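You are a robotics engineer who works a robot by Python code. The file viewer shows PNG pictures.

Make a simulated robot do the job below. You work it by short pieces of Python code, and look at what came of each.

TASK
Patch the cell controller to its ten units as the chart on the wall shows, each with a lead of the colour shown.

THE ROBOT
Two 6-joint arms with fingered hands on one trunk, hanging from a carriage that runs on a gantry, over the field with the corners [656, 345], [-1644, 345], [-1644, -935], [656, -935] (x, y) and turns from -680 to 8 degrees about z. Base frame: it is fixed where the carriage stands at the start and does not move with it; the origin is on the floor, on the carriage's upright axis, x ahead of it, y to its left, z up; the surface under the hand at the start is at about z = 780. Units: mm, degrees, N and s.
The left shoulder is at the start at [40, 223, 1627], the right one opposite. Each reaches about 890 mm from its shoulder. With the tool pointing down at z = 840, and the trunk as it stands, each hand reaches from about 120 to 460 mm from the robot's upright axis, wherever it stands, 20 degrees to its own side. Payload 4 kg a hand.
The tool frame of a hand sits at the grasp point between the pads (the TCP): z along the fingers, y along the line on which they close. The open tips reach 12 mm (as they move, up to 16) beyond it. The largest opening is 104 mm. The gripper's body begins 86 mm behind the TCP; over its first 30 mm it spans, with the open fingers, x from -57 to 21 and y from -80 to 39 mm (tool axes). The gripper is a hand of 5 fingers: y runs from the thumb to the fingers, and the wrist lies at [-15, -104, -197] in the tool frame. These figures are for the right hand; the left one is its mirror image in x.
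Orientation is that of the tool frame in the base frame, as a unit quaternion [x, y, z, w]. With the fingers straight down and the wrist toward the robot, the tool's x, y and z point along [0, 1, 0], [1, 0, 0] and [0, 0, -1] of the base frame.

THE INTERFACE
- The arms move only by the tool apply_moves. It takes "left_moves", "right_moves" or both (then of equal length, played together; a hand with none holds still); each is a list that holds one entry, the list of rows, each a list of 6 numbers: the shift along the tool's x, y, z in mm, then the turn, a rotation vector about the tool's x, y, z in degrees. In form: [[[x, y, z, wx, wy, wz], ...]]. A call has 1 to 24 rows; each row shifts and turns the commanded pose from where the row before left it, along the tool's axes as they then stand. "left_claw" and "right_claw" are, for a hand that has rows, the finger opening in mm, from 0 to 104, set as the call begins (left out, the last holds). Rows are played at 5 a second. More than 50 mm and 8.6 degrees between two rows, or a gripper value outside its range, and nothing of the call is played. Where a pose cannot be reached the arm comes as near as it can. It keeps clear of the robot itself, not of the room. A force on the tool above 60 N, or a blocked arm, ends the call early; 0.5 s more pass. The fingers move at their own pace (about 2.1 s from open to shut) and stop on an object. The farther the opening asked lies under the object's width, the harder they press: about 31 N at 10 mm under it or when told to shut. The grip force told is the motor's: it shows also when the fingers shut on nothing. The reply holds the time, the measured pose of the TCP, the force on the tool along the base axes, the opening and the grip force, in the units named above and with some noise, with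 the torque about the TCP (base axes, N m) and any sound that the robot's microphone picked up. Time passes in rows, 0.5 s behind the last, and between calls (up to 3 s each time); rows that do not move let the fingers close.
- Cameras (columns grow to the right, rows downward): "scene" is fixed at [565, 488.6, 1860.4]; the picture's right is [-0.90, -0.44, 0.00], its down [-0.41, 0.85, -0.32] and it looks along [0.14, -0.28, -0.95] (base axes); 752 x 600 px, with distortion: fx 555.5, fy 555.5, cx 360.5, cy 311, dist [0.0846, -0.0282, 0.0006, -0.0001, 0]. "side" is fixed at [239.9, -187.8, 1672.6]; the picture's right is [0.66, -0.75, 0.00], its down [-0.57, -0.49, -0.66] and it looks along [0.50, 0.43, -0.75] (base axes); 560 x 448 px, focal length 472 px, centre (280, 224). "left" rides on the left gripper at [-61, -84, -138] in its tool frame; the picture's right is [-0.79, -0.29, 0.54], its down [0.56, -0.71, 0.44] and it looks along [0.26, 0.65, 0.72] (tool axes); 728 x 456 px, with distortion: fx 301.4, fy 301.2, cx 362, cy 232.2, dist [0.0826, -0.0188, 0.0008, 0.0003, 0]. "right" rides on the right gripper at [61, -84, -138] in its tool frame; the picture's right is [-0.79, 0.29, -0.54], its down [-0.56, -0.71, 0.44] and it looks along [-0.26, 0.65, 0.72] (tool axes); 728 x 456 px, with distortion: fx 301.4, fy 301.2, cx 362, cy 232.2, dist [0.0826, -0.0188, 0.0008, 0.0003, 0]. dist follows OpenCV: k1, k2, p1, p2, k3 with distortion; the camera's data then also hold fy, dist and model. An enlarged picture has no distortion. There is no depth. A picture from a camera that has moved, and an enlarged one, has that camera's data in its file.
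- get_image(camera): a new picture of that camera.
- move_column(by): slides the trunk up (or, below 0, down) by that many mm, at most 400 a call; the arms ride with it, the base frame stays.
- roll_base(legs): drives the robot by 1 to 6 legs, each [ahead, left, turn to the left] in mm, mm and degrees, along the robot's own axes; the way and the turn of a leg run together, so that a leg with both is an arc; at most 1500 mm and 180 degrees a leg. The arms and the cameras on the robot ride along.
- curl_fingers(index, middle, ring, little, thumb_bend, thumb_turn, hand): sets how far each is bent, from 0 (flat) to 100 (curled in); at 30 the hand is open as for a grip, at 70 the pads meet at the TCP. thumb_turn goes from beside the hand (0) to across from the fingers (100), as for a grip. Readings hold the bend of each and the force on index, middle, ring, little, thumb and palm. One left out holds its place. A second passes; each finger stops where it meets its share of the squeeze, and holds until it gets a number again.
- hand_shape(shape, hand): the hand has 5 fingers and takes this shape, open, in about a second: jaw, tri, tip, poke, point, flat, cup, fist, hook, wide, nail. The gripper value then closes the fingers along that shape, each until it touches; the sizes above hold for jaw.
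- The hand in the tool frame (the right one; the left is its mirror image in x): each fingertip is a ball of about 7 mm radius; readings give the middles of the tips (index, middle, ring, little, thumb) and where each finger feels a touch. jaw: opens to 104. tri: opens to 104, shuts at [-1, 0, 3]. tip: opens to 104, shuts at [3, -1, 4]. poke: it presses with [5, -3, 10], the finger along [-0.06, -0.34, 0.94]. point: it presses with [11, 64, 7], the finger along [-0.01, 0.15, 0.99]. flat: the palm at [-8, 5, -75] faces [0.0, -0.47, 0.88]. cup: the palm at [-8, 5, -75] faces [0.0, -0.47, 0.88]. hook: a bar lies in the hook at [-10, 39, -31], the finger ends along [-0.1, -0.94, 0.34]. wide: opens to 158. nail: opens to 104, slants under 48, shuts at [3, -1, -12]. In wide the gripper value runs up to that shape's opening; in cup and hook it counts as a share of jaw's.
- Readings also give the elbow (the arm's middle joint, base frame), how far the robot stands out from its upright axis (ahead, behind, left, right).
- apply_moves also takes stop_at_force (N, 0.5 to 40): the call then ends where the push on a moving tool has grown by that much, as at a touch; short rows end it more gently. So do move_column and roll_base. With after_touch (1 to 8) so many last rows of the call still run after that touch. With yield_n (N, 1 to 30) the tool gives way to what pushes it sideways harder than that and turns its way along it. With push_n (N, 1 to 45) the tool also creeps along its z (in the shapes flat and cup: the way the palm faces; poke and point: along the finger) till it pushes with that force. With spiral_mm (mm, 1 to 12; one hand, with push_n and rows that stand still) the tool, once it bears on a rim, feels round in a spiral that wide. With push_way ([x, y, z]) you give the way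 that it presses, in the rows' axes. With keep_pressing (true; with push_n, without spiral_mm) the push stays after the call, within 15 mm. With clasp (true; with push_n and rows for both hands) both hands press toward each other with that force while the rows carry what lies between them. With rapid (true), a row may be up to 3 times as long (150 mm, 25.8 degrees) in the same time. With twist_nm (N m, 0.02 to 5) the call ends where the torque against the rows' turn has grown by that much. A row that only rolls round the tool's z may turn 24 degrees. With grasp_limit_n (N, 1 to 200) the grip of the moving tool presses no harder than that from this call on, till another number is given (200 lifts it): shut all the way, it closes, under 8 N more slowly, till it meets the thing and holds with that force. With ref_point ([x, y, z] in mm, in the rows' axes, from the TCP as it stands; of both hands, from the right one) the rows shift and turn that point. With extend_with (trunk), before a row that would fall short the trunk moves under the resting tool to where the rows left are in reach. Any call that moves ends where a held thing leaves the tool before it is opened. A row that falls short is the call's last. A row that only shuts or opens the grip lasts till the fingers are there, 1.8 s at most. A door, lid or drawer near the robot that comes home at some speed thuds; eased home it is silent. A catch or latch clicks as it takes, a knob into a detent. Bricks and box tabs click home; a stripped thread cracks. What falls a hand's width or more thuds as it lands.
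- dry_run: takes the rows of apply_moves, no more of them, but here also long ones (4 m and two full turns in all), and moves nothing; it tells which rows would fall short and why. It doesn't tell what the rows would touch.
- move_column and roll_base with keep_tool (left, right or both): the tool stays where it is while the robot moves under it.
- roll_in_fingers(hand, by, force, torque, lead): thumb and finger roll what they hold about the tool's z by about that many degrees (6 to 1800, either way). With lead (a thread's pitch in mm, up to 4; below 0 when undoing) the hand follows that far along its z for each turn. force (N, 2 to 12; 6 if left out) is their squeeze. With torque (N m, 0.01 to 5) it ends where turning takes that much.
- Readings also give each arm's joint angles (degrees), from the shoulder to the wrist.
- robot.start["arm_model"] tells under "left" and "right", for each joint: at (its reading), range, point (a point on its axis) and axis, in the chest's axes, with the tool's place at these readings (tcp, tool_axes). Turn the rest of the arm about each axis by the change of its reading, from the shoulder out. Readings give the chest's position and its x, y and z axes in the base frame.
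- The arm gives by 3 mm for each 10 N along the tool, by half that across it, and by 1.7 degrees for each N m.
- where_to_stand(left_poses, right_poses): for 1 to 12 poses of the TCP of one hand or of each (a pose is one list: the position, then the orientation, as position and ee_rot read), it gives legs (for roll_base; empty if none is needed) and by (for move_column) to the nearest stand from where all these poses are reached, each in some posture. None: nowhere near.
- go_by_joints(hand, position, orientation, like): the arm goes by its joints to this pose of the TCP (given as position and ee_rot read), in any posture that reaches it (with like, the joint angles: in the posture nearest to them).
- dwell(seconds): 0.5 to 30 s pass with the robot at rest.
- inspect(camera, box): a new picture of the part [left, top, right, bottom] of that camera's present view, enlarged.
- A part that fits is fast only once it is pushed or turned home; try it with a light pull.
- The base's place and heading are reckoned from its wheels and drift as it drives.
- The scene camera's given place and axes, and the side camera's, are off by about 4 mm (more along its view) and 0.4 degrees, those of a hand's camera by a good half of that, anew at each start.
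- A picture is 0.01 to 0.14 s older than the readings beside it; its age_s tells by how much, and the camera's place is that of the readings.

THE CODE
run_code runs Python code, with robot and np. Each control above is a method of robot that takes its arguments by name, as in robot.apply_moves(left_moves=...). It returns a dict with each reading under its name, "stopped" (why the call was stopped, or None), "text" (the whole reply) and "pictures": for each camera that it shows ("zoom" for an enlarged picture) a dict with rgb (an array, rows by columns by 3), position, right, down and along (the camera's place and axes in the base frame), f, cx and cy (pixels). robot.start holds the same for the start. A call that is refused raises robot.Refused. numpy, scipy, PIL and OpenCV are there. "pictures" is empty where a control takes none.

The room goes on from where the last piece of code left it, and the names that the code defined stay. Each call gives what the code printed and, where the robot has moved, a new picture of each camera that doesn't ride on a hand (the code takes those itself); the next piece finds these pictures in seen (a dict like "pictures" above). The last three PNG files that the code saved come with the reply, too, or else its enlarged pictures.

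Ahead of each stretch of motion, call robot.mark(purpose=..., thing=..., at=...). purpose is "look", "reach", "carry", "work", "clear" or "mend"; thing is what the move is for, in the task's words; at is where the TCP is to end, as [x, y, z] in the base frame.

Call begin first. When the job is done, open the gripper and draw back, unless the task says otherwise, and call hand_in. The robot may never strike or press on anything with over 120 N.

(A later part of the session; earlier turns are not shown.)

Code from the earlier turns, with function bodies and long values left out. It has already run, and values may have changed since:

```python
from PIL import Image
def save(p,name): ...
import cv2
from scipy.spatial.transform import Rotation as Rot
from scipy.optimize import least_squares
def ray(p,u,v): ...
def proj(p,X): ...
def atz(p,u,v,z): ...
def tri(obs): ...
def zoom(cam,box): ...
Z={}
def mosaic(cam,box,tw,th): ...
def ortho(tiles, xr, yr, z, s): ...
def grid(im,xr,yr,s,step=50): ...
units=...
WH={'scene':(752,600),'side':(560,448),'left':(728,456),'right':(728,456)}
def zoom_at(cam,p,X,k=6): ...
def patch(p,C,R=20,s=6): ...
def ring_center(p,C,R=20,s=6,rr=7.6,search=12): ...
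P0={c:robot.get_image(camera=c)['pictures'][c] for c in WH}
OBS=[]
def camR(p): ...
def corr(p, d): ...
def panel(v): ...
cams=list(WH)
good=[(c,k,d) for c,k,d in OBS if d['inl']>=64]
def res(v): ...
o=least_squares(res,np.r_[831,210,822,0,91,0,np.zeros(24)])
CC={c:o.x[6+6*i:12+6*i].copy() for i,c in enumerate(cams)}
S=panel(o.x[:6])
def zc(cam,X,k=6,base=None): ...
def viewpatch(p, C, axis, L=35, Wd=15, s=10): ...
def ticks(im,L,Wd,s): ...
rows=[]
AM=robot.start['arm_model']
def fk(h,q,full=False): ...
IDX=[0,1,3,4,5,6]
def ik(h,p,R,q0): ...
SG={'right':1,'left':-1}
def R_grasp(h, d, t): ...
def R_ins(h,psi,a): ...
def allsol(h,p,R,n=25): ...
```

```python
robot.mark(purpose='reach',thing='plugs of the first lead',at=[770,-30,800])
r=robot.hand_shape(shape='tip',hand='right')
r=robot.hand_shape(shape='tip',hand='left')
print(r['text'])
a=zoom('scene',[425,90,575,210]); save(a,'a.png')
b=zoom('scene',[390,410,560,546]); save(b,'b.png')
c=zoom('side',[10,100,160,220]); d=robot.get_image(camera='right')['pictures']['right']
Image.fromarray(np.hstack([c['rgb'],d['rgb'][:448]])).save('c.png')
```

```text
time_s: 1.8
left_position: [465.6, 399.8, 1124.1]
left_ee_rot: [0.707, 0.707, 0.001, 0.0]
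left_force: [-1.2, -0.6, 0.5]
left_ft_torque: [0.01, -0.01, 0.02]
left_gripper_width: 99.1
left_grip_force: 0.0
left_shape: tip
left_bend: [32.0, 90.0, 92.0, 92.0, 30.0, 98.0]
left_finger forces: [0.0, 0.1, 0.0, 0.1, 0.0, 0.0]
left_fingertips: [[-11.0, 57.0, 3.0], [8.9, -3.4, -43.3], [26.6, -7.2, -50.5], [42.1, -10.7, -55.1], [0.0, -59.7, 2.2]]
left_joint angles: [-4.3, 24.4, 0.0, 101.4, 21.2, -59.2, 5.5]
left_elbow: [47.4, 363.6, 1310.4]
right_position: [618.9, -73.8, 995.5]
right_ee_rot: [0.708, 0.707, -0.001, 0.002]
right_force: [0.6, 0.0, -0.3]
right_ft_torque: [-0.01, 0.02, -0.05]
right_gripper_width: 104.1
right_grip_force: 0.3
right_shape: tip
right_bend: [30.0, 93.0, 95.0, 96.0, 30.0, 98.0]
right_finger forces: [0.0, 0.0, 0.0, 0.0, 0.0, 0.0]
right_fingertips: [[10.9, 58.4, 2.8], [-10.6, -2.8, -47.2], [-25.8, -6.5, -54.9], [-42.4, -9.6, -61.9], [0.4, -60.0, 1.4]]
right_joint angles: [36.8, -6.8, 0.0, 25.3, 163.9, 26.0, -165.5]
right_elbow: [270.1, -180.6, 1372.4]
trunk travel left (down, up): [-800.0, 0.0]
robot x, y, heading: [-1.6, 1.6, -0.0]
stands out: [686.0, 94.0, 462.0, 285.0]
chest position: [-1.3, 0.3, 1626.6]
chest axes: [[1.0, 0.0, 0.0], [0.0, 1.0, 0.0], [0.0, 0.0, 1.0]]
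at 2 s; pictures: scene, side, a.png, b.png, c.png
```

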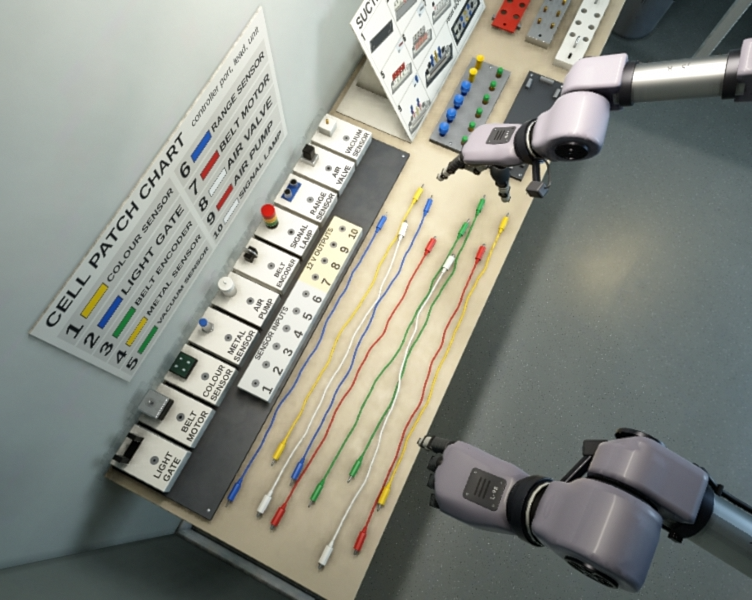

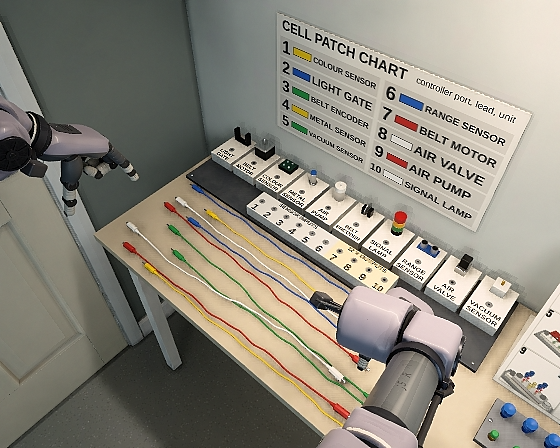

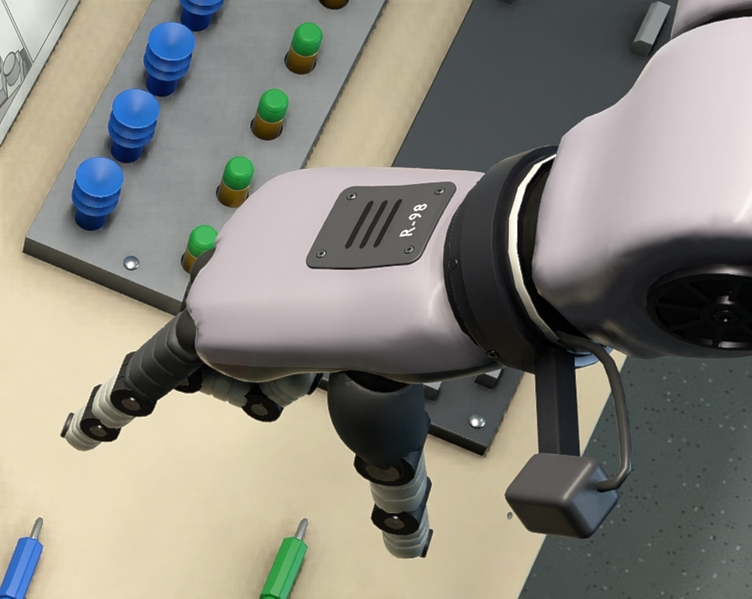

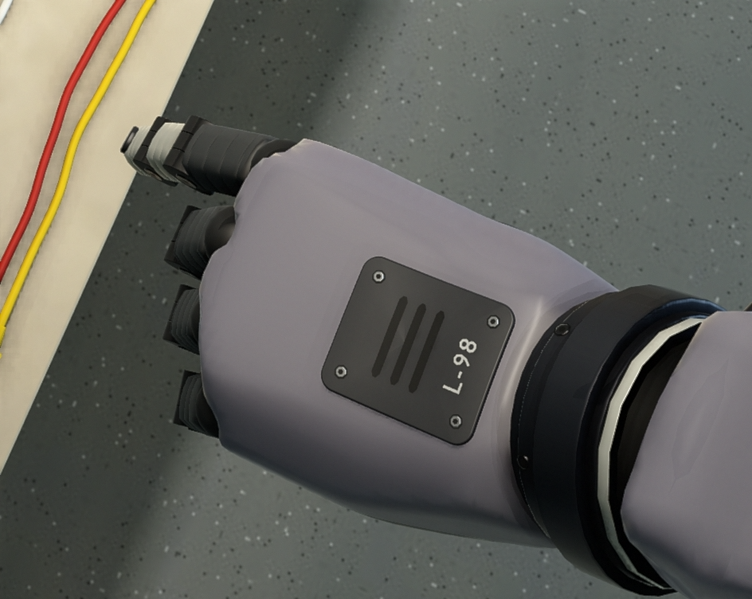

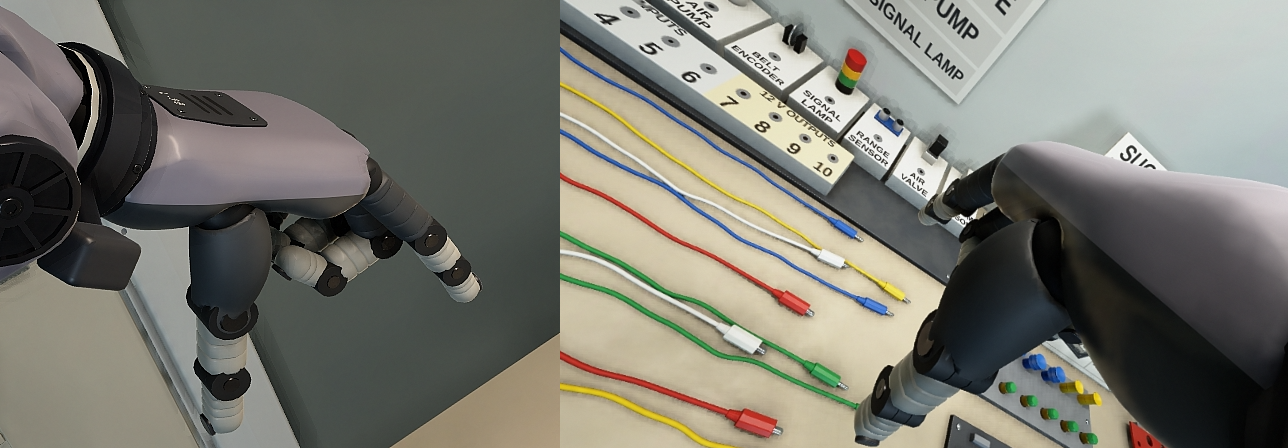

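```python
import time
t0=time.time()
PIN={'right':np.array([3,-1,4.]),'left':np.array([-3,-1,4.])}
for zc_ in [1250,1330,1410]:
    print('chest z',zc_)
    for dx in [250,330,410,490]:
        R=R_grasp('right',(0,-1),55); p=np.array([dx,-304,787-zc_])-R@PIN['right']
        q,e,m=ik('right',p,R,[0,0,0,70,-80,-45,40]); pts=fk('right',q,True)[2]
        print('  grasp dx',dx,q[IDX].round(0),round(e,1),'elbow',(pts[3]+[0,0,zc_]).round(0))
    for dx in [450,540]:
      for psi in [0,20,40,60]:
        s=''
        for dy in [-400,-300,-200,-100,0,50]:
            R=R_ins('right',psi,35); p=np.array([dx,dy,842-zc_])-R@PIN['right']
            q,e,m=ik('right',p,R,[0,0,0,70,-40,-35,90])
            s+=' | %d: '%dy+(str(q[[1,3,4,5,6]].round(0).astype(int).tolist()) if e<0.5 else 'no')
        print('  ins dx',dx,'psi',psi,s)
print(time.time()-t0)
```

```text
chest z 1250
  grasp dx 250 [-42. -23. 113. -89. -35.  19.] 0.0 elbow [-148.  -89.  993.]
  grasp dx 330 [-27. -22. 107. -81. -42.   8.] 0.0 elbow [-78. -96. 951.]
  grasp dx 410 [-13. -18.  97. -76. -48.   5.] 0.0 elbow [  -2. -114.  925.]
  grasp dx 490 [  1. -15.  84. -74. -52.   6.] 0.0 elbow [  76. -133.  918.]
  ins dx 450 psi 0  | -400: [6, 113, -34, -76, 104] | -300: [-17, 111, -53, -69, 99] | -200: no | -100: no | 0: no | 50: no
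  ins dx 450 psi 20  | -400: [19, 118, -15, -65, 95] | -300: [-8, 119, -32, -64, 80] | -200: no | -100: no | 0: no | 50: no
  ins dx 450 psi 40  | -400: [35, 119, 5, -51, 87] | -300: [6, 124, -8, -62, 67] | -200: [-23, 122, -23, -58, 50] | -100: no | 0: no | 50: no
  ins dx 450 psi 60  | -400: [50, 116, 29, -36, 70] | -300: [23, 124, 18, -56, 56] | -200: [-7, 125, 2, -66, 37] | -100: no | 0: no | 50: no
  ins dx 540 psi 0  | -400: [4, 97, -35, -74, 103] | -300: [-13, 96, -51, -71, 103] | -200: no | -100: no | 0: no | 50: no
  ins dx 540 psi 20  | -400: [13, 103, -16, -65, 88] | -300: [-6, 104, -32, -65, 83] | -200: no | -100: no | 0: no | 50: no
  ins dx 540 psi 40  | -400: [25, 105, 8, -57, 72] | -300: [4, 109, -8, -62, 64] | -200: [-17, 107, -24, -59, 58] | -100: no | 0: no | 50: no
  ins dx 540 psi 60  | -400: [35, 102, 36, -51, 49] | -300: [16, 109, 19, -61, 48] | -200: [-5, 110, 2, -65, 40] | -100: no | 0: no | 50: no
chest z 1330
  grasp dx 250 [-37. -14.  97. -96. -40.  38.] 0.0 elbow [-136. -139. 1045.]
  grasp dx 330 [-24. -14.  90. -89. -43.  29.] 0.0 elbow [ -69. -140. 1013.]
  grasp dx 410 [-11. -13.  81. -84. -46.  25.] 0.0 elbow [   6. -147.  995.]
  grasp dx 490 [  3. -11.  67. -82. -48.  25.] 0.0 elbow [  86. -158.  994.]
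  ins dx 450 psi 0  | -400: [5, 99, -38, -63, 114] | -300: [-13, 98, -55, -60, 113] | -200: no | -100: no | 0: no | 50: no
  ins dx 450 psi 20  | -400: [14, 104, -21, -51, 99] | -300: [-6, 105, -36, -50, 92] | -200: no | -100: no | 0: no | 50: no
  ins dx 450 psi 40  | -400: [25, 105, 1, -40, 80] | -300: [4, 110, -11, -46, 69] | -200: [-17, 109, -24, -44, 60] | -100: no | 0: no | 50: no
  ins dx 450 psi 60  | -400: [36, 104, 33, -34, 51] | -300: [17, 111, 18, -45, 47] | -200: [-5, 113, 4, -50, 37] | -100: no | 0: no | 50: no
  ins dx 540 psi 0  | -400: [4, 84, -39, -62, 113] | -300: [-10, 83, -54, -62, 116] | -200: [-22, 77, -69, -61, 122] | -100: no | 0: no | 50: no
  ins dx 540 psi 20  | -400: [11, 90, -21, -51, 94] | -300: [-4, 91, -36, -52, 93] | -200: [-19, 87, -53, -49, 97] | -100: no | 0: no | 50: no
  ins dx 540 psi 40  | -400: [19, 92, 5, -43, 69] | -300: [3, 96, -10, -47, 67] | -200: [-13, 94, -26, -45, 66] | -100: no | 0: no | 50: no
  ins dx 540 psi 60  | -400: [28, 90, 36, -42, 38] | -300: [13, 97, 19, -48, 42] | -200: [-4, 98, 4, -50, 39] | -100: [-21, 94, -12, -46, 37] | 0: no | 50: no
chest z 1410
  grasp dx 250 [ -30.   -9.   78. -104.  -43.   57.] 0.0 elbow [-104. -170. 1100.]
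  grasp dx 330 [-18.  -9.  71. -98. -44.  49.] 0.0 elbow [ -39. -170. 1078.]
  grasp dx 410 [ -6.  -8.  60. -95. -45.  46.] 0.0 elbow [  36. -173. 1068.]
  grasp dx 490 [  9.  -7.  44. -95. -46.  49.] 0.0 elbow [ 122. -180. 1077.]
  ins dx 450 psi 0  | -400: [5, 82, -45, -51, 126] | -300: [-9, 82, -60, -52, 129] | -200: [-21, 76, -77, -52, 136] | -100: no | 0: no | 50: no
  ins dx 450 psi 20  | -400: [11, 86, -31, -36, 108] | -300: [-3, 87, -45, -38, 107] | -200: [-17, 84, -64, -37, 113] | -100: no | 0: no | 50: no
  ins dx 450 psi 40  | -400: [19, 88, -2, -27, 76] | -300: [4, 93, -16, -31, 74] | -200: [-12, 91, -31, -30, 75] | -100: no | 0: no | 50: no
  ins dx 450 psi 60  | -400: [28, 89, 40, -28, 33] | -300: [13, 96, 21, -34, 38] | -200: [-4, 97, 6, -36, 36] | -100: [-20, 93, -8, -32, 34] | 0: no | 50: no
  ins dx 540 psi 0  | -400: [4, 65, -47, -49, 127] | -300: [-7, 65, -60, -53, 131] | -200: [-18, 59, -73, -55, 139] | -100: no | 0: no | 50: no
  ins dx 540 psi 20  | -400: [9, 71, -30, -36, 104] | -300: [-3, 73, -45, -39, 108] | -200: [-14, 69, -62, -40, 116] | -100: no | 0: no | 50: no
  ins dx 540 psi 40  | -400: [15, 75, 2, -29, 67] | -300: [3, 78, -15, -32, 72] | -200: [-10, 77, -33, -31, 79] | -100: [-20, 69, -55, -28, 93] | 0: no | 50: no
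  ins dx 540 psi 60  | -400: [23, 74, 42, -33, 24] | -300: [10, 81, 22, -35, 34] | -200: [-3, 82, 6, -36, 38] | -100: [-16, 78, -11, -32, 42] | 0: no | 50: no
5.142351865768433
at 2 s; pictures: none, as the robot has not moved
```

```python
sc=corr(P0['scene'],CC['scene']); sd=corr(P0['side'],CC['side'])
print('left wall/floor (side)',atz(sd,150,328,0),atz(sd,128,345,0),atz(sd,10,430,0))
print('back wall/floor (scene)',atz(sc,10,568,0),atz(sc,130,545,0),atz(sc,190,535,0))
print('chart corner',tri([(sc,128,381),(sd,275,127)]),tri([(sc,29,334),(sd,276,12)]))
Ts=[corr(t,CC['scene']) for t in mosaic('scene',[200,400,420,590],126,100)]
xr=(500,830); yr=(400,680)
A=grid(ortho(Ts,xr,yr,785.5,3),xr,yr,3,20)
Ts2=[corr(t,CC['scene']) for t in mosaic('scene',[350,150,540,310],126,100)]
yr2=(-240,40)
B=grid(ortho(Ts2,xr,yr2,785.5,3),xr,yr2,3,20)
Image.fromarray(np.hstack([A,B])).save('o.png')
a=zc('side',(785,580,785)); b=zc('right',(785,-40,785)); 
Image.fromarray(np.hstack([a['rgb'],b['rgb'][:448]])).save('a.png'); Z['a']=a; Z['b']=b
```

```text
left wall/floor (side) [601.28 807.67   0.  ] [499.43 813.49   0.  ] [ 42.37 859.11   0.  ]
back wall/floor (scene) [1414.   1103.36    0.  ] [1134.57  905.19    0.  ] [987.39 805.29   0.  ]
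chart corner (array([1003.2 ,  490.45,  905.39]), [4.76, 4.76]) (array([1002.76,  489.69, 1207.98]), [0.29, 0.29])
at 2 s; pictures: o.png, a.png
```

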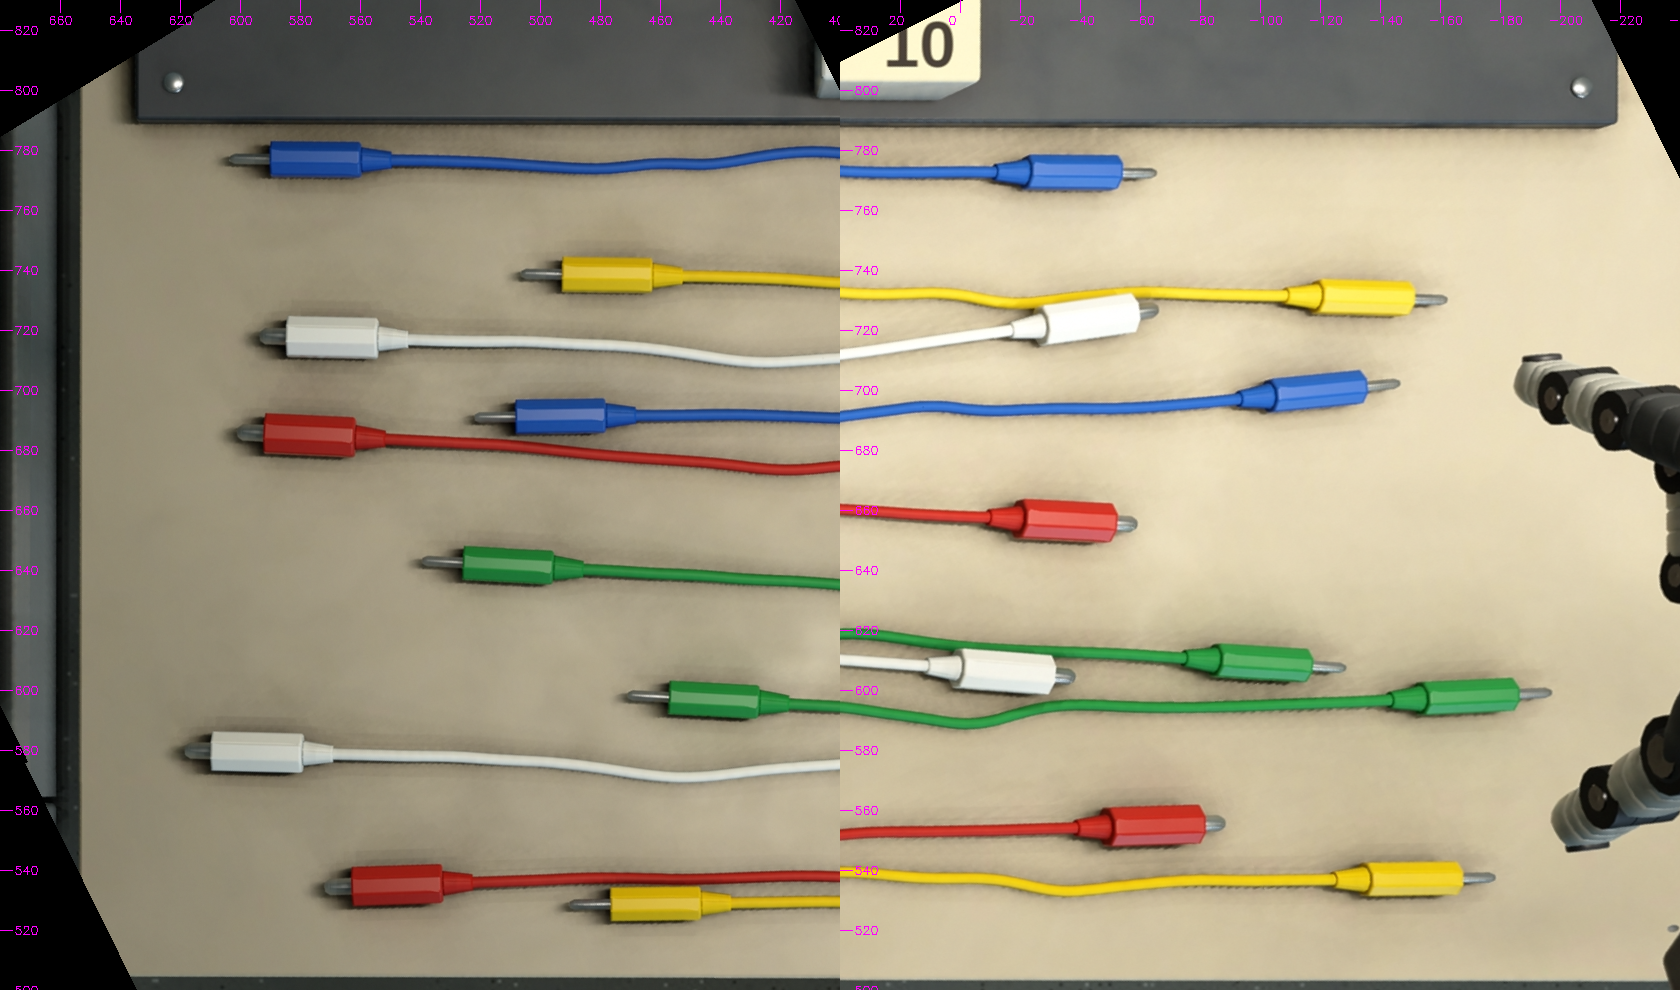

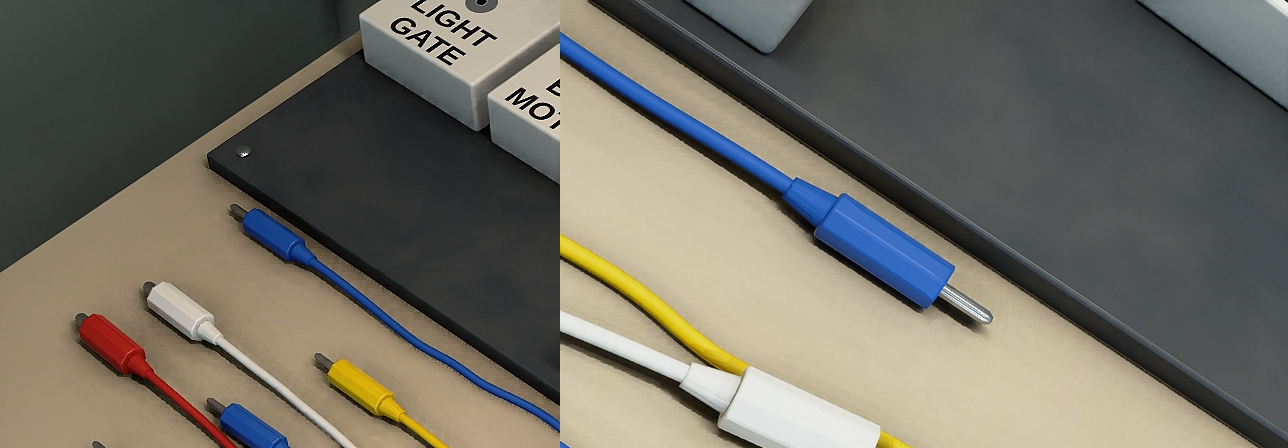

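```python
def Rz(a): return Rot.from_euler('z',a,degrees=True).as_matrix()
def ikw(h,p,R,ch,hd,q0):
    M=Rz(hd).T; return ik(h,M@(np.array(p)-ch),M@R,q0)
for key in ['p1','p2','p4']:
  for zc_ in [1330,1400]:
    for xc in [220,290,360]:
        s=''
        for psi in [30,45,60,75,90]:
            R=R_ins('right',psi,35); p=S[key]+[0,0,20]-R@PIN['right']
            q,e,m=ikw('right',p,R,np.array([xc,340,zc_]),7,[0,0,0,70,-20,-35,60])
            s+=' | %d: '%psi+(str(q[IDX].round(0).astype(int).tolist()) if e<0.5 else 'no')
        print(key,zc_,xc,s)
```

```text
p1 1330 220  | 30: no | 45: no | 60: no | 75: [16, -22, 73, -11, -42, 36] | 90: [20, -17, 73, 9, -50, 16]
p1 1330 290  | 30: no | 45: no | 60: no | 75: no | 90: [8, -22, 89, 5, -55, 12]
p1 1330 360  | 30: no | 45: no | 60: no | 75: no | 90: no
p1 1400 220  | 30: no | 45: [18, -23, 44, -76, -32, 119] | 60: [17, -22, 51, -49, -24, 84] | 75: [19, -19, 57, -11, -28, 40] | 90: [23, -15, 57, 15, -37, 11]
p1 1400 290  | 30: no | 45: no | 60: no | 75: no | 90: [9, -19, 75, 11, -42, 10]
p1 1400 360  | 30: no | 45: no | 60: no | 75: no | 90: no
p2 1330 220  | 30: no | 45: no | 60: [12, -23, 75, -29, -39, 58] | 75: [14, -18, 78, -5, -45, 33] | 90: [19, -13, 77, 14, -53, 14]
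p2 1330 290  | 30: no | 45: no | 60: no | 75: no | 90: [7, -17, 92, 11, -57, 12]
p2 1330 360  | 30: no | 45: no | 60: no | 75: no | 90: [-5, -22, 105, 9, -59, 7]
p2 1400 220  | 30: [18, -23, 43, -80, -42, 133] | 45: [15, -21, 51, -67, -31, 110] | 60: [14, -19, 58, -37, -26, 72] | 75: [16, -15, 63, -3, -32, 34] | 90: [21, -11, 62, 20, -41, 9]
p2 1400 290  | 30: no | 45: no | 60: no | 75: [4, -19, 79, -4, -35, 29] | 90: [8, -14, 79, 16, -45, 9]
p2 1400 360  | 30: no | 45: no | 60: no | 75: no | 90: [-4, -18, 92, 14, -47, 5]
p4 1330 220  | 30: [11, -21, 72, -59, -47, 102] | 45: [9, -18, 78, -39, -42, 77] | 60: [10, -14, 83, -15, -44, 51] | 75: [12, -8, 85, 6, -50, 30] | 90: [16, -2, 82, 25, -57, 13]
p4 1330 290  | 30: no | 45: no | 60: [-2, -19, 97, -16, -46, 46] | 75: [1, -11, 99, 5, -53, 28] | 90: [5, -4, 97, 22, -60, 14]
p4 1330 360  | 30: no | 45: no | 60: no | 75: [-11, -16, 110, 4, -53, 23] | 90: [-7, -7, 109, 20, -61, 12]
p4 1400 220  | 30: [13, -17, 56, -67, -40, 120] | 45: [11, -15, 62, -48, -31, 93] | 60: [11, -12, 68, -18, -31, 57] | 75: [14, -7, 70, 10, -37, 27] | 90: [18, -2, 67, 30, -45, 5]
p4 1400 290  | 30: [0, -21, 70, -69, -39, 116] | 45: [-2, -19, 76, -48, -31, 87] | 60: [-1, -15, 82, -18, -33, 52] | 75: [1, -9, 85, 8, -40, 26] | 90: [5, -3, 84, 27, -49, 8]
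p4 1400 360  | 30: no | 45: [-13, -23, 86, -50, -28, 84] | 60: [-12, -19, 93, -17, -32, 47] | 75: [-10, -12, 97, 7, -41, 23] | 90: [-6, -6, 97, 25, -50, 7]
at 2 s; pictures: none, as the robot has not moved
```

```python
from scipy.spatial.transform import Slerp
from scipy.interpolate import CubicSpline, PchipInterpolator
ST=dict(r if 'left_position' in r else robot.start)
def upd(r):
    global ST
    if 'left_position' in r: ST=r
    return r
def pose(h,r=None):
    r=r or ST; return np.array(r[h+'_position'],float),Rot.from_quat(r[h+'_ee_rot']).as_matrix()
def chest(r=None):
    r=r or ST; return np.array(r['chest position'],float),r['robot x, y, heading'][2]
def to_rows(p0,R0,poses):
    rows=[]
    for p,R in poses:
        rows.append([float(v) for v in np.r_[R0.T@(p-p0),np.degrees(Rot.from_matrix(R0.T@R).as_rotvec())]]); p0,R0=p,R
    return rows
def path(h,wps,n=None,vmax=38,wmax=7.5,start=None):
    # wps: list of (pinch point, R); smooth path of the pinch point, eased at both ends. returns TCP poses
    p0,R0=start or pose(h); P=[p0+R0@PIN[h]]+[np.array(w[0],float) for w in wps]; Rs=[R0]+[w[1] for w in wps]
    L=[max(np.linalg.norm(P[i+1]-P[i])/vmax,np.degrees(Rot.from_matrix(Rs[i].T@Rs[i+1]).magnitude())/wmax,0.3) for i in range(len(wps))]
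    s=np.r_[0,np.cumsum(L)]; sp=PchipInterpolator(s,np.array(P)); sl=Slerp(s,Rot.from_matrix(np.array(Rs)))
    N=n or max(int(np.ceil(s[-1]*1.15))+1,2)
    while True:
        w=np.ones(N); 
        if N>=4: w[0]=w[-1]=0.5
        t=np.minimum(np.cumsum(w)/w.sum()*s[-1],s[-1]); out=[]
        for ti in t:
            R=sl(ti).as_matrix(); out.append((sp(ti)-R@PIN[h],R))
        rows=np.array(to_rows(p0,R0,out))
        if n or (np.linalg.norm(rows[:,:3],axis=1).max()<49 and np.linalg.norm(rows[:,3:],axis=1).max()<8.5): return out
        N+=1
def plan(left=None,right=None,n=None,**kw):
    W={k:v for k,v in (('left',left),('right',right)) if v}
    N=max([len(path(h,w,**kw)) for h,w in W.items()]+[n or 0])
    return {h:path(h,w,n=N,**kw) for h,w in W.items()}
def rows_of(pl): return {h+'_moves':[to_rows(*pose(h),ps)] for h,ps in pl.items()}
def jcheck(pl,every=1):
    ch,hd=chest()
    for h,ps in pl.items():
        q=np.array(ST[h+'_joint angles']); mm=999; me=0; m6=999; dq=0
        for p,R in ps:
            q2,e,m=ikw(h,p,R,ch,hd,q); dq=max(dq,np.abs(q2-q).max()); q=q2; mm=min(mm,m); me=max(me,e); m6=min(m6,abs(q[5]))
        print(' ',h,len(ps),'rows; end q',q[IDX].round(0),'margin %.0f err %.1f min|q6| %.0f max step %.0f'%(mm,me,m6,dq))
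def dry(pl):
    jcheck(pl); R=rows_of(pl); N=len(next(iter(pl.values())))
    print('  dry:',robot.dry_run(**{k:[v[0][:24]] for k,v in R.items()})['text'][:600])
def brief(r=None,hs=('left','right')):
    r=r or ST
    print('t',r['time_s'],'stopped:',r['stopped'],'base',r['robot x, y, heading'],'chest z',r['chest position'][2],{k:v for k,v in r.items() if 'sound' in k or 'heard' in k})
    for h in hs:
        print(' ',h,r[h+'_position'],'F',r[h+'_force'],'w',r[h+'_gripper_width'],'grip',r[h+'_grip_force'],'tips',r[h+'_fingertips'][0],r[h+'_fingertips'][4],'ff',r[h+'_finger forces'],'q',np.round(r[h+'_joint angles'])[IDX])
    known=('time_s','left_','right_','trunk travel','robot x','stands out','chest ')
    for l in r['text'].split('\n'):
        if not l.startswith(known): print('  >',l)
def run(pl,**kw):
    R=rows_of(pl); N=len(next(iter(pl.values())))
    for i in range(0,N,24):
        r=upd(robot.apply_moves(**{k:[v[0][i:i+24]] for k,v in R.items()},**kw))
        if r['stopped']: break
    return r
print(ST['left_shape'])
off=np.array([235,171,-246.6])
gl=np.array([738.5,473.5,880])-off; gr=np.array([731,-131.5,900])-off
RL=R_grasp('left',(0,1),55); RR=R_grasp('right',(0,-1),55)
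pl=plan(left=[(gl,RL)]); dry(pl)
ch,hd=chest()
qR,e,m=ikw('right',gr-RR@PIN['right'],RR,ch,hd,[0,0,0,70,-80,-45,40]); print(qR,e,m)
q0=np.array(ST['right_joint angles'])
for t in np.linspace(0,1,7): 
    p,R=fk('right',q0+(qR-q0)*t); print((p+ch).round(0),R[:,2])
```

```text
tip
  left 10 rows; end q [  4. -13.  74. -77. -50.  15.] margin 10 err 0.0 min|q6| 50 max step 11
  dry: left hand would fall short: row 9, 10 (row 9: the arm would meet the robot's body; short by 6.0 mm and 3.0 degrees; another posture of the arm reaches the last pose; with extend_with the robot looks for a place from which the rows are in reach)
left fingertips at the last pose, as now bent (base frame): [[562.0, 297.0, 1121.0], [502.0, 271.0, 1164.0], [498.0, 275.0, 1181.0], [494.0, 279.0, 1198.0], [446.0, 302.0, 1130.0]]
[  2.3  -14.03   0.    79.45 -75.33 -50.97  10.28] 2.841231428660775e-12 8.965778304398196
[617. -72. 995.] [-0. -0. -1.]
[ 649. -102. 1004.] [ 0.35 -0.13 -0.93]
[ 655.  -99. 1023.] [ 0.55 -0.08 -0.83]
[ 628. -101. 1022.] [ 0.53 -0.04 -0.85]
[ 586. -145. 1018.] [ 0.36 -0.2  -0.91]
[ 542. -226. 1054.] [ 0.16 -0.53 -0.83]
[ 497. -301. 1151.] [ 0.   -0.82 -0.57]
at 2 s; pictures: scene, side
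```

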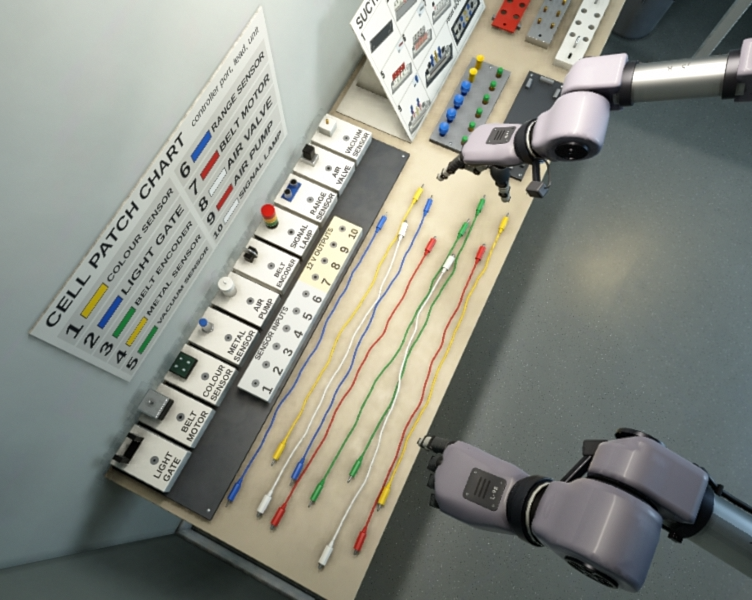

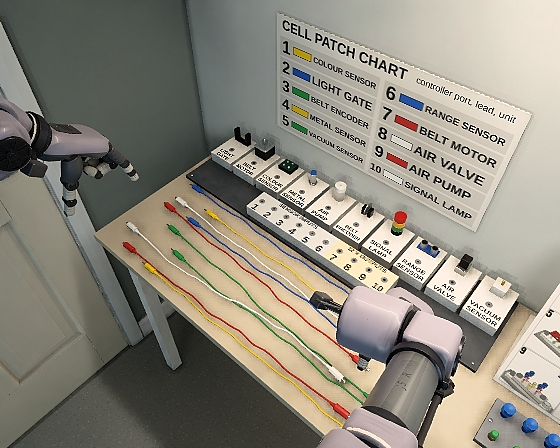

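```python
def probe(h,q,n=12):
    ch,hd=chest(); q0=np.array(ST[h+'_joint angles']); ps=[]
    for t in np.linspace(0,1,n+1)[1:]:
        p,R=fk(h,q0+(np.array(q)-q0)*t); ps.append((Rz(hd)@p+ch,Rz(hd)@R))
    return robot.dry_run(**{h+'_moves':[to_rows(*pose(h),ps)]})
r=probe('left',[4,-8,0,74,-77,-50,15]); print({k:v for k,v in r.items() if k!='pictures'})
for j1 in [-30,-15,0,15,30,45]:
    s=''
    for j2 in [-4,-6,-8,-10,-12,-14,-16,-18,-20]:
        t=probe('left',[j1,j2,0,70,-60,-45,30])['text']
        s+=' %d:%s'%(j2,'X' if 'fall short' in t.split('\n')[0] and 'would fall' in t else 'ok')
    print(j1,s)
```

```text
{'stopped': None, 'text': 'every row is in reach\nleft fingertips at the last pose, as now bent (base frame): [[563.0, 342.0, 1130.0], [503.0, 312.0, 1171.0], [499.0, 314.0, 1188.0], [495.0, 317.0, 1205.0], [447.0, 346.0, 1140.0]]', 'every row is in reach': '', 'left fingertips at the last pose, as now bent (base frame)': [[563.0, 342.0, 1130.0], [503.0, 312.0, 1171.0], [499.0, 314.0, 1188.0], [495.0, 317.0, 1205.0], [447.0, 346.0, 1140.0]]}
-30  -4:ok -6:ok -8:ok -10:ok -12:X -14:X -16:X -18:X -20:X
-15  -4:ok -6:ok -8:ok -10:ok -12:X -14:X -16:X -18:X -20:X
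0  -4:ok -6:ok -8:ok -10:ok -12:X -14:X -16:X -18:X -20:X
15  -4:ok -6:ok -8:ok -10:ok -12:X -14:X -16:X -18:X -20:X
30  -4:ok -6:ok -8:ok -10:ok -12:ok -14:ok -16:X -18:X -20:X
45  -4:ok -6:ok -8:ok -10:ok -12:ok -14:ok -16:ok -18:ok -20:ok
at 2 s; pictures: scene, side
```

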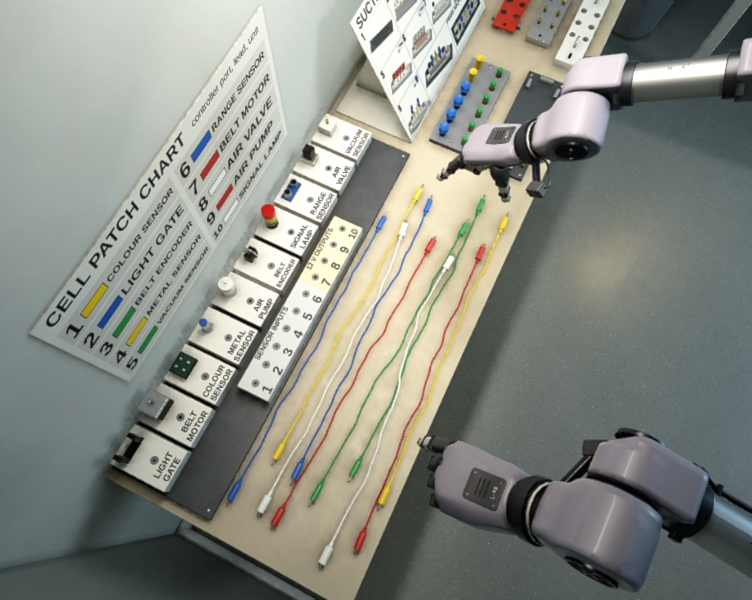

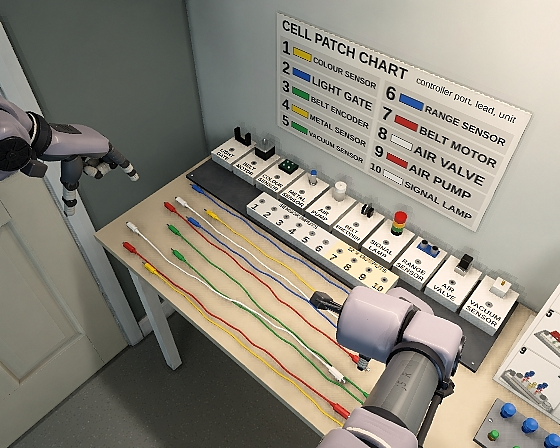

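```python
lim=[]
for j1 in [-45,-20,0,10,15,20,25,30,35,40,45]:
    lo,hi=-23,-8
    for i in range(5):
        mid=(lo+hi)/2
        if 'every row is in reach' in probe('left',[j1,mid,0,55,-40,-45,30])['text']: hi=mid
        else: lo=mid
    lim.append((j1,hi))
print(lim); lim=np.array(lim)
def j2m(q): return q[1]-np.interp(q[0],lim[:,0],lim[:,1])
for zc_ in [1410,1440,1470]:
  for dx in [250,330,400,450]:
    s=''
    for dz in [0,40]:
        R=R_grasp('right',(0,-1),55); p=np.array([dx,-302,787+dz-zc_])-R@PIN['right']
        q,e,m=ik('right',p,R,[0,0,0,60,-90,-45,40]); s+=' | %s m%.1f e%.0f'%(q[IDX].round(0),j2m(q),e)
    print(zc_,dx,s)
for key in ['p1','p2','p4']:
  for zc_ in [1280,1350,1440]:
    for xc in [120,170,220,270]:
        s=''
        for psi in [45,60,75,90]:
            R=R_ins('right',psi,35); p=S[key]+[0,0,20]-R@PIN['right']
            q,e,m=ikw('right',p,R,np.array([xc,342,zc_]),7.5,[20,0,0,50,-20,-35,60])
            if e<0.5 and j2m(q)>0: s+=' | %d: '%psi+str(q[IDX].round(0).astype(int).tolist())+' m%.1f'%j2m(q)
        if s: print(key,zc_,xc,s)
```

```text
[(-45, -8.9375), (-20, -10.8125), (0, -11.75), (10, -11.28125), (15, -11.28125), (20, -11.75), (25, -13.625), (30, -15.5), (35, -17.375), (40, -19.25), (45, -20.65625)]
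1410 250  | [ -30.   -9.   78. -104.  -43.   57.] m1.0 e0 | [ -34.  -11.   88. -100.  -41.   48.] m-1.7 e0
1410 330  | [-18.  -9.  71. -99. -44.  49.] m1.7 e0 | [-22. -11.  81. -94. -43.  39.] m-0.8 e0
1410 400  | [ -7.  -9.  62. -96. -45.  47.] m2.8 e0 | [-10. -11.  73. -90. -45.  36.] m0.5 e0
1410 450  | [  1.  -8.  53. -95. -46.  47.] m3.7 e0 | [ -2. -10.  65. -88. -46.  35.] m1.7 e0
1440 250  | [ -27.   -8.   69. -108.  -44.   63.] m2.7 e0 | [ -31.  -10.   80. -103.  -43.   54.] m0.4 e0
1440 330  | [ -15.   -8.   62. -103.  -45.   57.] m3.4 e0 | [-19. -10.  74. -97. -44.  47.] m1.2 e0
1440 400  | [  -4.   -7.   52. -100.  -45.   55.] m4.3 e0 | [ -8.  -9.  65. -94. -45.  44.] m2.2 e0
1440 450  | [   5.   -7.   42. -100.  -46.   57.] m4.8 e0 | [  0.  -8.  56. -93. -46.  44.] m3.3 e0
1470 250  | [ -23.   -6.   60. -112.  -46.   71.] m4.2 e0 | [ -28.   -8.   72. -107.  -44.   61.] m2.2 e0
1470 330  | [ -11.   -6.   52. -107.  -46.   66.] m4.8 e0 | [ -16.   -8.   65. -101.  -44.   55.] m2.8 e0
1470 400  | [   0.   -6.   41. -106.  -47.   65.] m5.8 e0 | [ -5.  -8.  56. -99. -45.  52.] m3.8 e0
1470 450  | [  11.   -5.   28. -107.  -48.   69.] m5.9 e0 | [  4.  -7.  46. -98. -46.  53.] m4.5 e0
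p1 1280 120  | 75: [35, -17, 55, -8, -42, 41] m0.5 | 90: [40, -12, 51, 14, -47, 18] m7.0
p1 1280 170  | 90: [29, -15, 69, 9, -54, 19] m0.1
p1 1350 120  | 60: [37, -17, 31, -46, -24, 89] m0.8 | 75: [39, -15, 34, -8, -26, 45] m4.1 | 90: [48, -10, 25, 24, -30, 8] m10.2
p1 1350 170  | 90: [30, -13, 54, 14, -42, 15] m2.6
p1 1440 170  | 60: [40, -10, 3, -123, -12, 172] m9.7
p1 1440 220  | 90: [26, -13, 45, 21, -29, 6] m1.5
p2 1280 120  | 75: [33, -13, 61, -2, -45, 38] m3.5 | 90: [38, -8, 56, 18, -51, 16] m10.1
p2 1280 170  | 90: [27, -11, 73, 14, -57, 18] m3.9
p2 1350 120  | 45: [34, -17, 34, -60, -32, 110] m0.1 | 60: [33, -15, 40, -33, -27, 75] m1.8 | 75: [36, -12, 43, 0, -31, 37] m6.1 | 90: [43, -7, 35, 26, -36, 7] m13.0
p2 1350 170  | 90: [28, -9, 59, 19, -45, 12] m5.8
p2 1350 220  | 90: [18, -11, 74, 16, -50, 13] m0.2
p2 1440 170  | 45: [33, -13, 15, -94, -24, 150] m3.5 | 60: [31, -10, 20, -82, -10, 128] m5.3 | 75: [33, -11, 28, 0, -14, 36] m5.4
p2 1440 220  | 90: [24, -9, 51, 26, -33, 3] m4.3
p2 1440 270  | 90: [13, -11, 66, 21, -37, 6] m0.4
p4 1280 120  | 45: [27, -14, 64, -34, -46, 79] m0.8 | 60: [27, -9, 68, -12, -47, 54] m5.1 | 75: [30, -4, 68, 9, -50, 32] m11.0 | 90: [35, 0, 62, 27, -55, 12] m17.7
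p4 1280 170  | 75: [21, -6, 82, 7, -55, 33] m5.9 | 90: [25, -1, 78, 25, -61, 16] m13.0
p4 1280 220  | 75: [13, -8, 93, 5, -59, 32] m3.0 | 90: [16, -2, 91, 23, -64, 18] m9.5
p4 1280 270  | 75: [5, -11, 103, 4, -61, 30] m0.6 | 90: [8, -3, 102, 21, -67, 18] m7.9
p4 1350 120  | 45: [28, -11, 47, -42, -34, 93] m3.6 | 60: [29, -8, 52, -15, -32, 59] m6.8 | 75: [32, -4, 52, 12, -37, 28] m12.3 | 90: [39, 1, 44, 34, -43, 2] m19.4
p4 1350 170  | 60: [18, -10, 68, -15, -38, 56] m1.4 | 75: [21, -5, 69, 9, -43, 30] m6.9 | 90: [26, 0, 65, 29, -49, 9] m13.6
p4 1350 220  | 75: [12, -7, 82, 8, -46, 30] m4.3 | 90: [16, -1, 79, 26, -53, 12] m10.0
p4 1350 270  | 75: [4, -9, 92, 6, -48, 29] m2.5 | 90: [7, -3, 90, 24, -56, 13] m8.7
p4 1440 170  | 45: [24, -9, 33, -69, -21, 123] m4.5 | 60: [25, -8, 38, -28, -15, 74] m5.7 | 75: [28, -4, 43, 18, -24, 21] m10.5 | 90: [37, 1, 31, 47, -32, -14] m18.8
p4 1440 220  | 60: [13, -10, 56, -22, -22, 65] m1.6 | 75: [16, -5, 61, 13, -29, 25] m5.9 | 90: [21, -1, 57, 36, -38, -1] m11.5
p4 1440 270  | 75: [6, -7, 73, 11, -32, 25] m4.5 | 90: [10, -2, 71, 32, -41, 2] m9.6
at 2 s; pictures: scene, side
```

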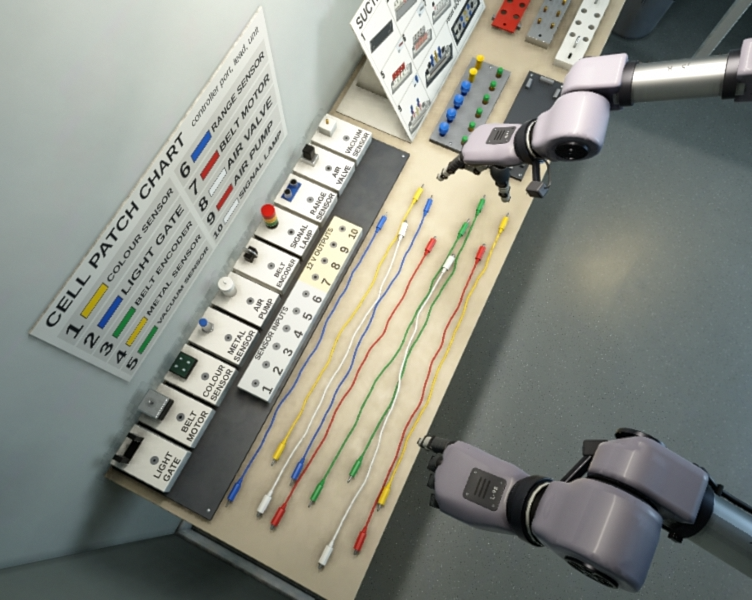

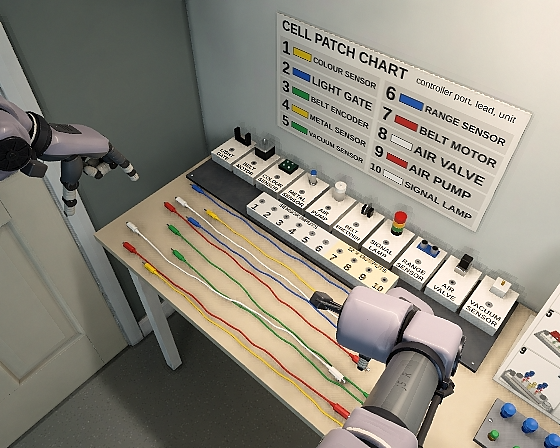

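```python
off=np.array([295,171,-196.6])
gl=np.array([738.5,473.5,847])-off; gr=np.array([731,-131.5,847])-off
pl=plan(left=[(gl,RL)]); dry(pl)
ch,hd=chest()
qR,e,m=ikw('right',gr-RR@PIN['right'],RR,ch,hd,[0,0,0,70,-80,-45,40]); print(qR,e,m,j2m(qR))
CAL=[]
robot.mark(purpose='reach',thing='yellow lead for port 1, both plugs',at=[738,473,847])
r=run(pl,left_claw=24); brief()
r=upd(robot.go_by_joints(hand='right',position=(gr-RR@PIN['right']).tolist(),orientation=Rot.from_matrix(RR).as_quat().tolist(),like=qR.tolist())); brief()
```

```text
left 10 rows; end q [ -3. -10.  65. -89. -46.  35.] margin 13 err 0.0 min|q6| 43 max step 14
  dry: every row is in reach
left fingertips at the last pose, as now bent (base frame): [[502.0, 297.0, 1038.0], [442.0, 271.0, 1081.0], [438.0, 274.0, 1099.0], [434.0, 279.0, 1115.0], [386.0, 302.0, 1047.0]]
[ -4.31 -10.06   0.    66.85 -88.56 -45.75  35.13] 2.961831743571017e-13 12.941294525193449 1.4892937972043772
t 4.3 stopped: None base [-1.6, 1.6, -0.0] chest z 1626.6 {}
  left [443.0, 300.9, 1047.9] F [0.5, -0.5, 0.9] w 23.6 grip 0.0 tips [-6.7, 17.6, 4.1] [-0.2, -20.1, 3.1] ff [0.0, 0.0, 0.0, 0.1, 0.0, 0.0] q [ -3. -10.  65. -89. -46.  36.]
  right [618.8, -73.7, 995.4] F [0.2, 0.0, -0.2] w 104.1 grip 0.0 tips [10.9, 58.4, 2.8] [0.4, -60.0, 1.4] ff [0.0, 0.0, 0.0, 0.0, 0.0, 0.1] q [  37.   -7.   25.  164.   26. -165.]
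  > left joints allow a turn about the tool's z of: [20.0, -60.0]
t 10.1 stopped: None base [-1.6, 1.6, -0.0] chest z 1626.4 {}
  left [443.1, 300.9, 1047.9] F [0.8, -1.1, -0.1] w 23.5 grip 0.1 tips [-6.7, 17.6, 4.1] [-0.2, -20.1, 3.1] ff [0.0, 0.1, 0.1, 0.1, 0.0, 0.1] q [ -3. -10.  66. -89. -46.  36.]
  right [437.6, -299.9, 1048.9] F [-0.2, -0.3, 0.3] w 104.1 grip 0.1 tips [10.9, 58.4, 2.8] [0.4, -60.0, 1.4] ff [0.0, 0.1, 0.0, 0.0, 0.1, 0.1] q [ -5. -10.  67. -89. -46.  36.]
at 10 s; pictures: scene, side
```

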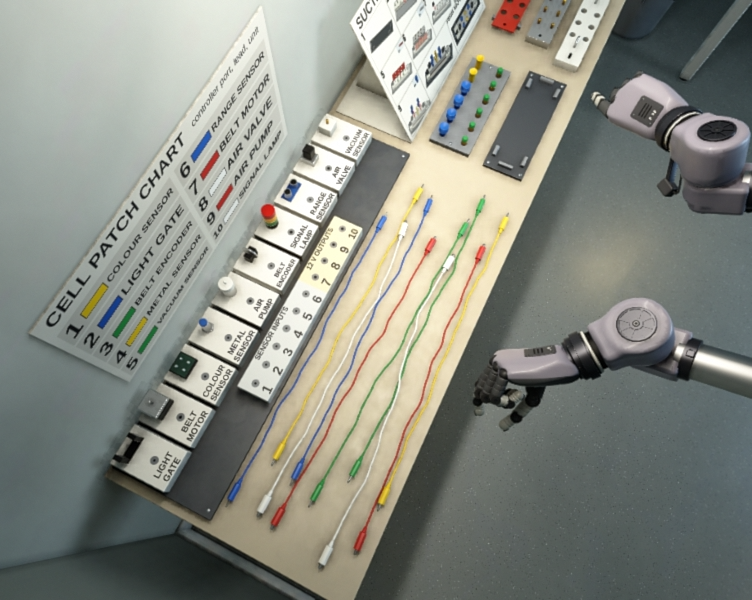

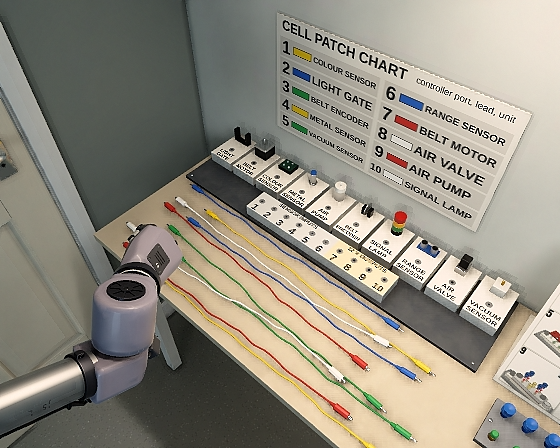

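```python
def sock_obs(cam,keys=None,base=None,M=None,search=10):
    base=base or robot.get_image(camera=cam)['pictures'][cam]; out=[]
    for k in (keys or S):
        C=S[k] if M is None else M(S[k])
        v=C-base['position']
        if v@base['along']<40 or abs(v[2])/np.linalg.norm(v)<0.17: continue
        if (v@base['along'])/np.linalg.norm(v)<0.55: continue
        dist=np.linalg.norm(v); kz=6 if dist>260 else 4
        z=zoom_at(cam,corr(base,CC[cam]),C,kz)
        if z is None: continue
        zz=corr(z,CC[cam]); d=ring_center(zz,C,search=search)
        if d is not None and d['inl']>=50 and abs(d['r']-7.6)<0.4 and d['resp']>35:
            out.append(dict(k=k,cam=cam,p={a:b for a,b in z.items() if a!='rgb'},uv=proj(zz,d['X']),X=d['X'],inl=d['inl']))
    return out
ims=[]
for cam in ['left','right']:
    b=robot.get_image(camera=cam)['pictures'][cam]; ims.append(b['rgb'])
    ob=sock_obs(cam,base=b); CAL.append(dict(stand=0,cam=cam,obs=ob))
    for d in ob: print(cam,d['k'],d['X']-S[d['k']],d['inl'])
Image.fromarray(np.hstack(ims)).save('a.png')
p,R=pose('left'); a=zc('scene',p); b=zc('left',p,4)
Image.fromarray(np.hstack([a['rgb'][72:528],b['rgb']])).save('b.png')
```

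```text
left p1 [-1.31 -1.1   0.  ] 71
left LIGHT GATE [-2.3  -2.43  0.  ] 62
left p2 [-1.16 -0.95  0.  ] 72
left BELT MOTOR [-2.17 -1.99  0.  ] 64
left p3 [-1.24 -0.74  0.  ] 70
left COLOUR SENSOR [-2.07 -1.53  0.  ] 70
left p4 [-1.3  -0.57  0.  ] 72
left METAL SENSOR [-2.2  -1.18  0.  ] 67
Traceback (most recent call last):
  File "code17", line 23, in <module>
    Image.fromarray(np.hstack([a['rgb'][72:528],b['rgb']])).save('b.png')
                    ~~~~~~~~~^^^^^^^^^^^^^^^^^^^^^^^^^^^^^
ValueError: all the input array dimensions except for the concatenation axis must match exactly, but along dimension 0, the array at index 0 has size 456 and the array at index 1 has size 453
at 10 s; pictures: a.png
```

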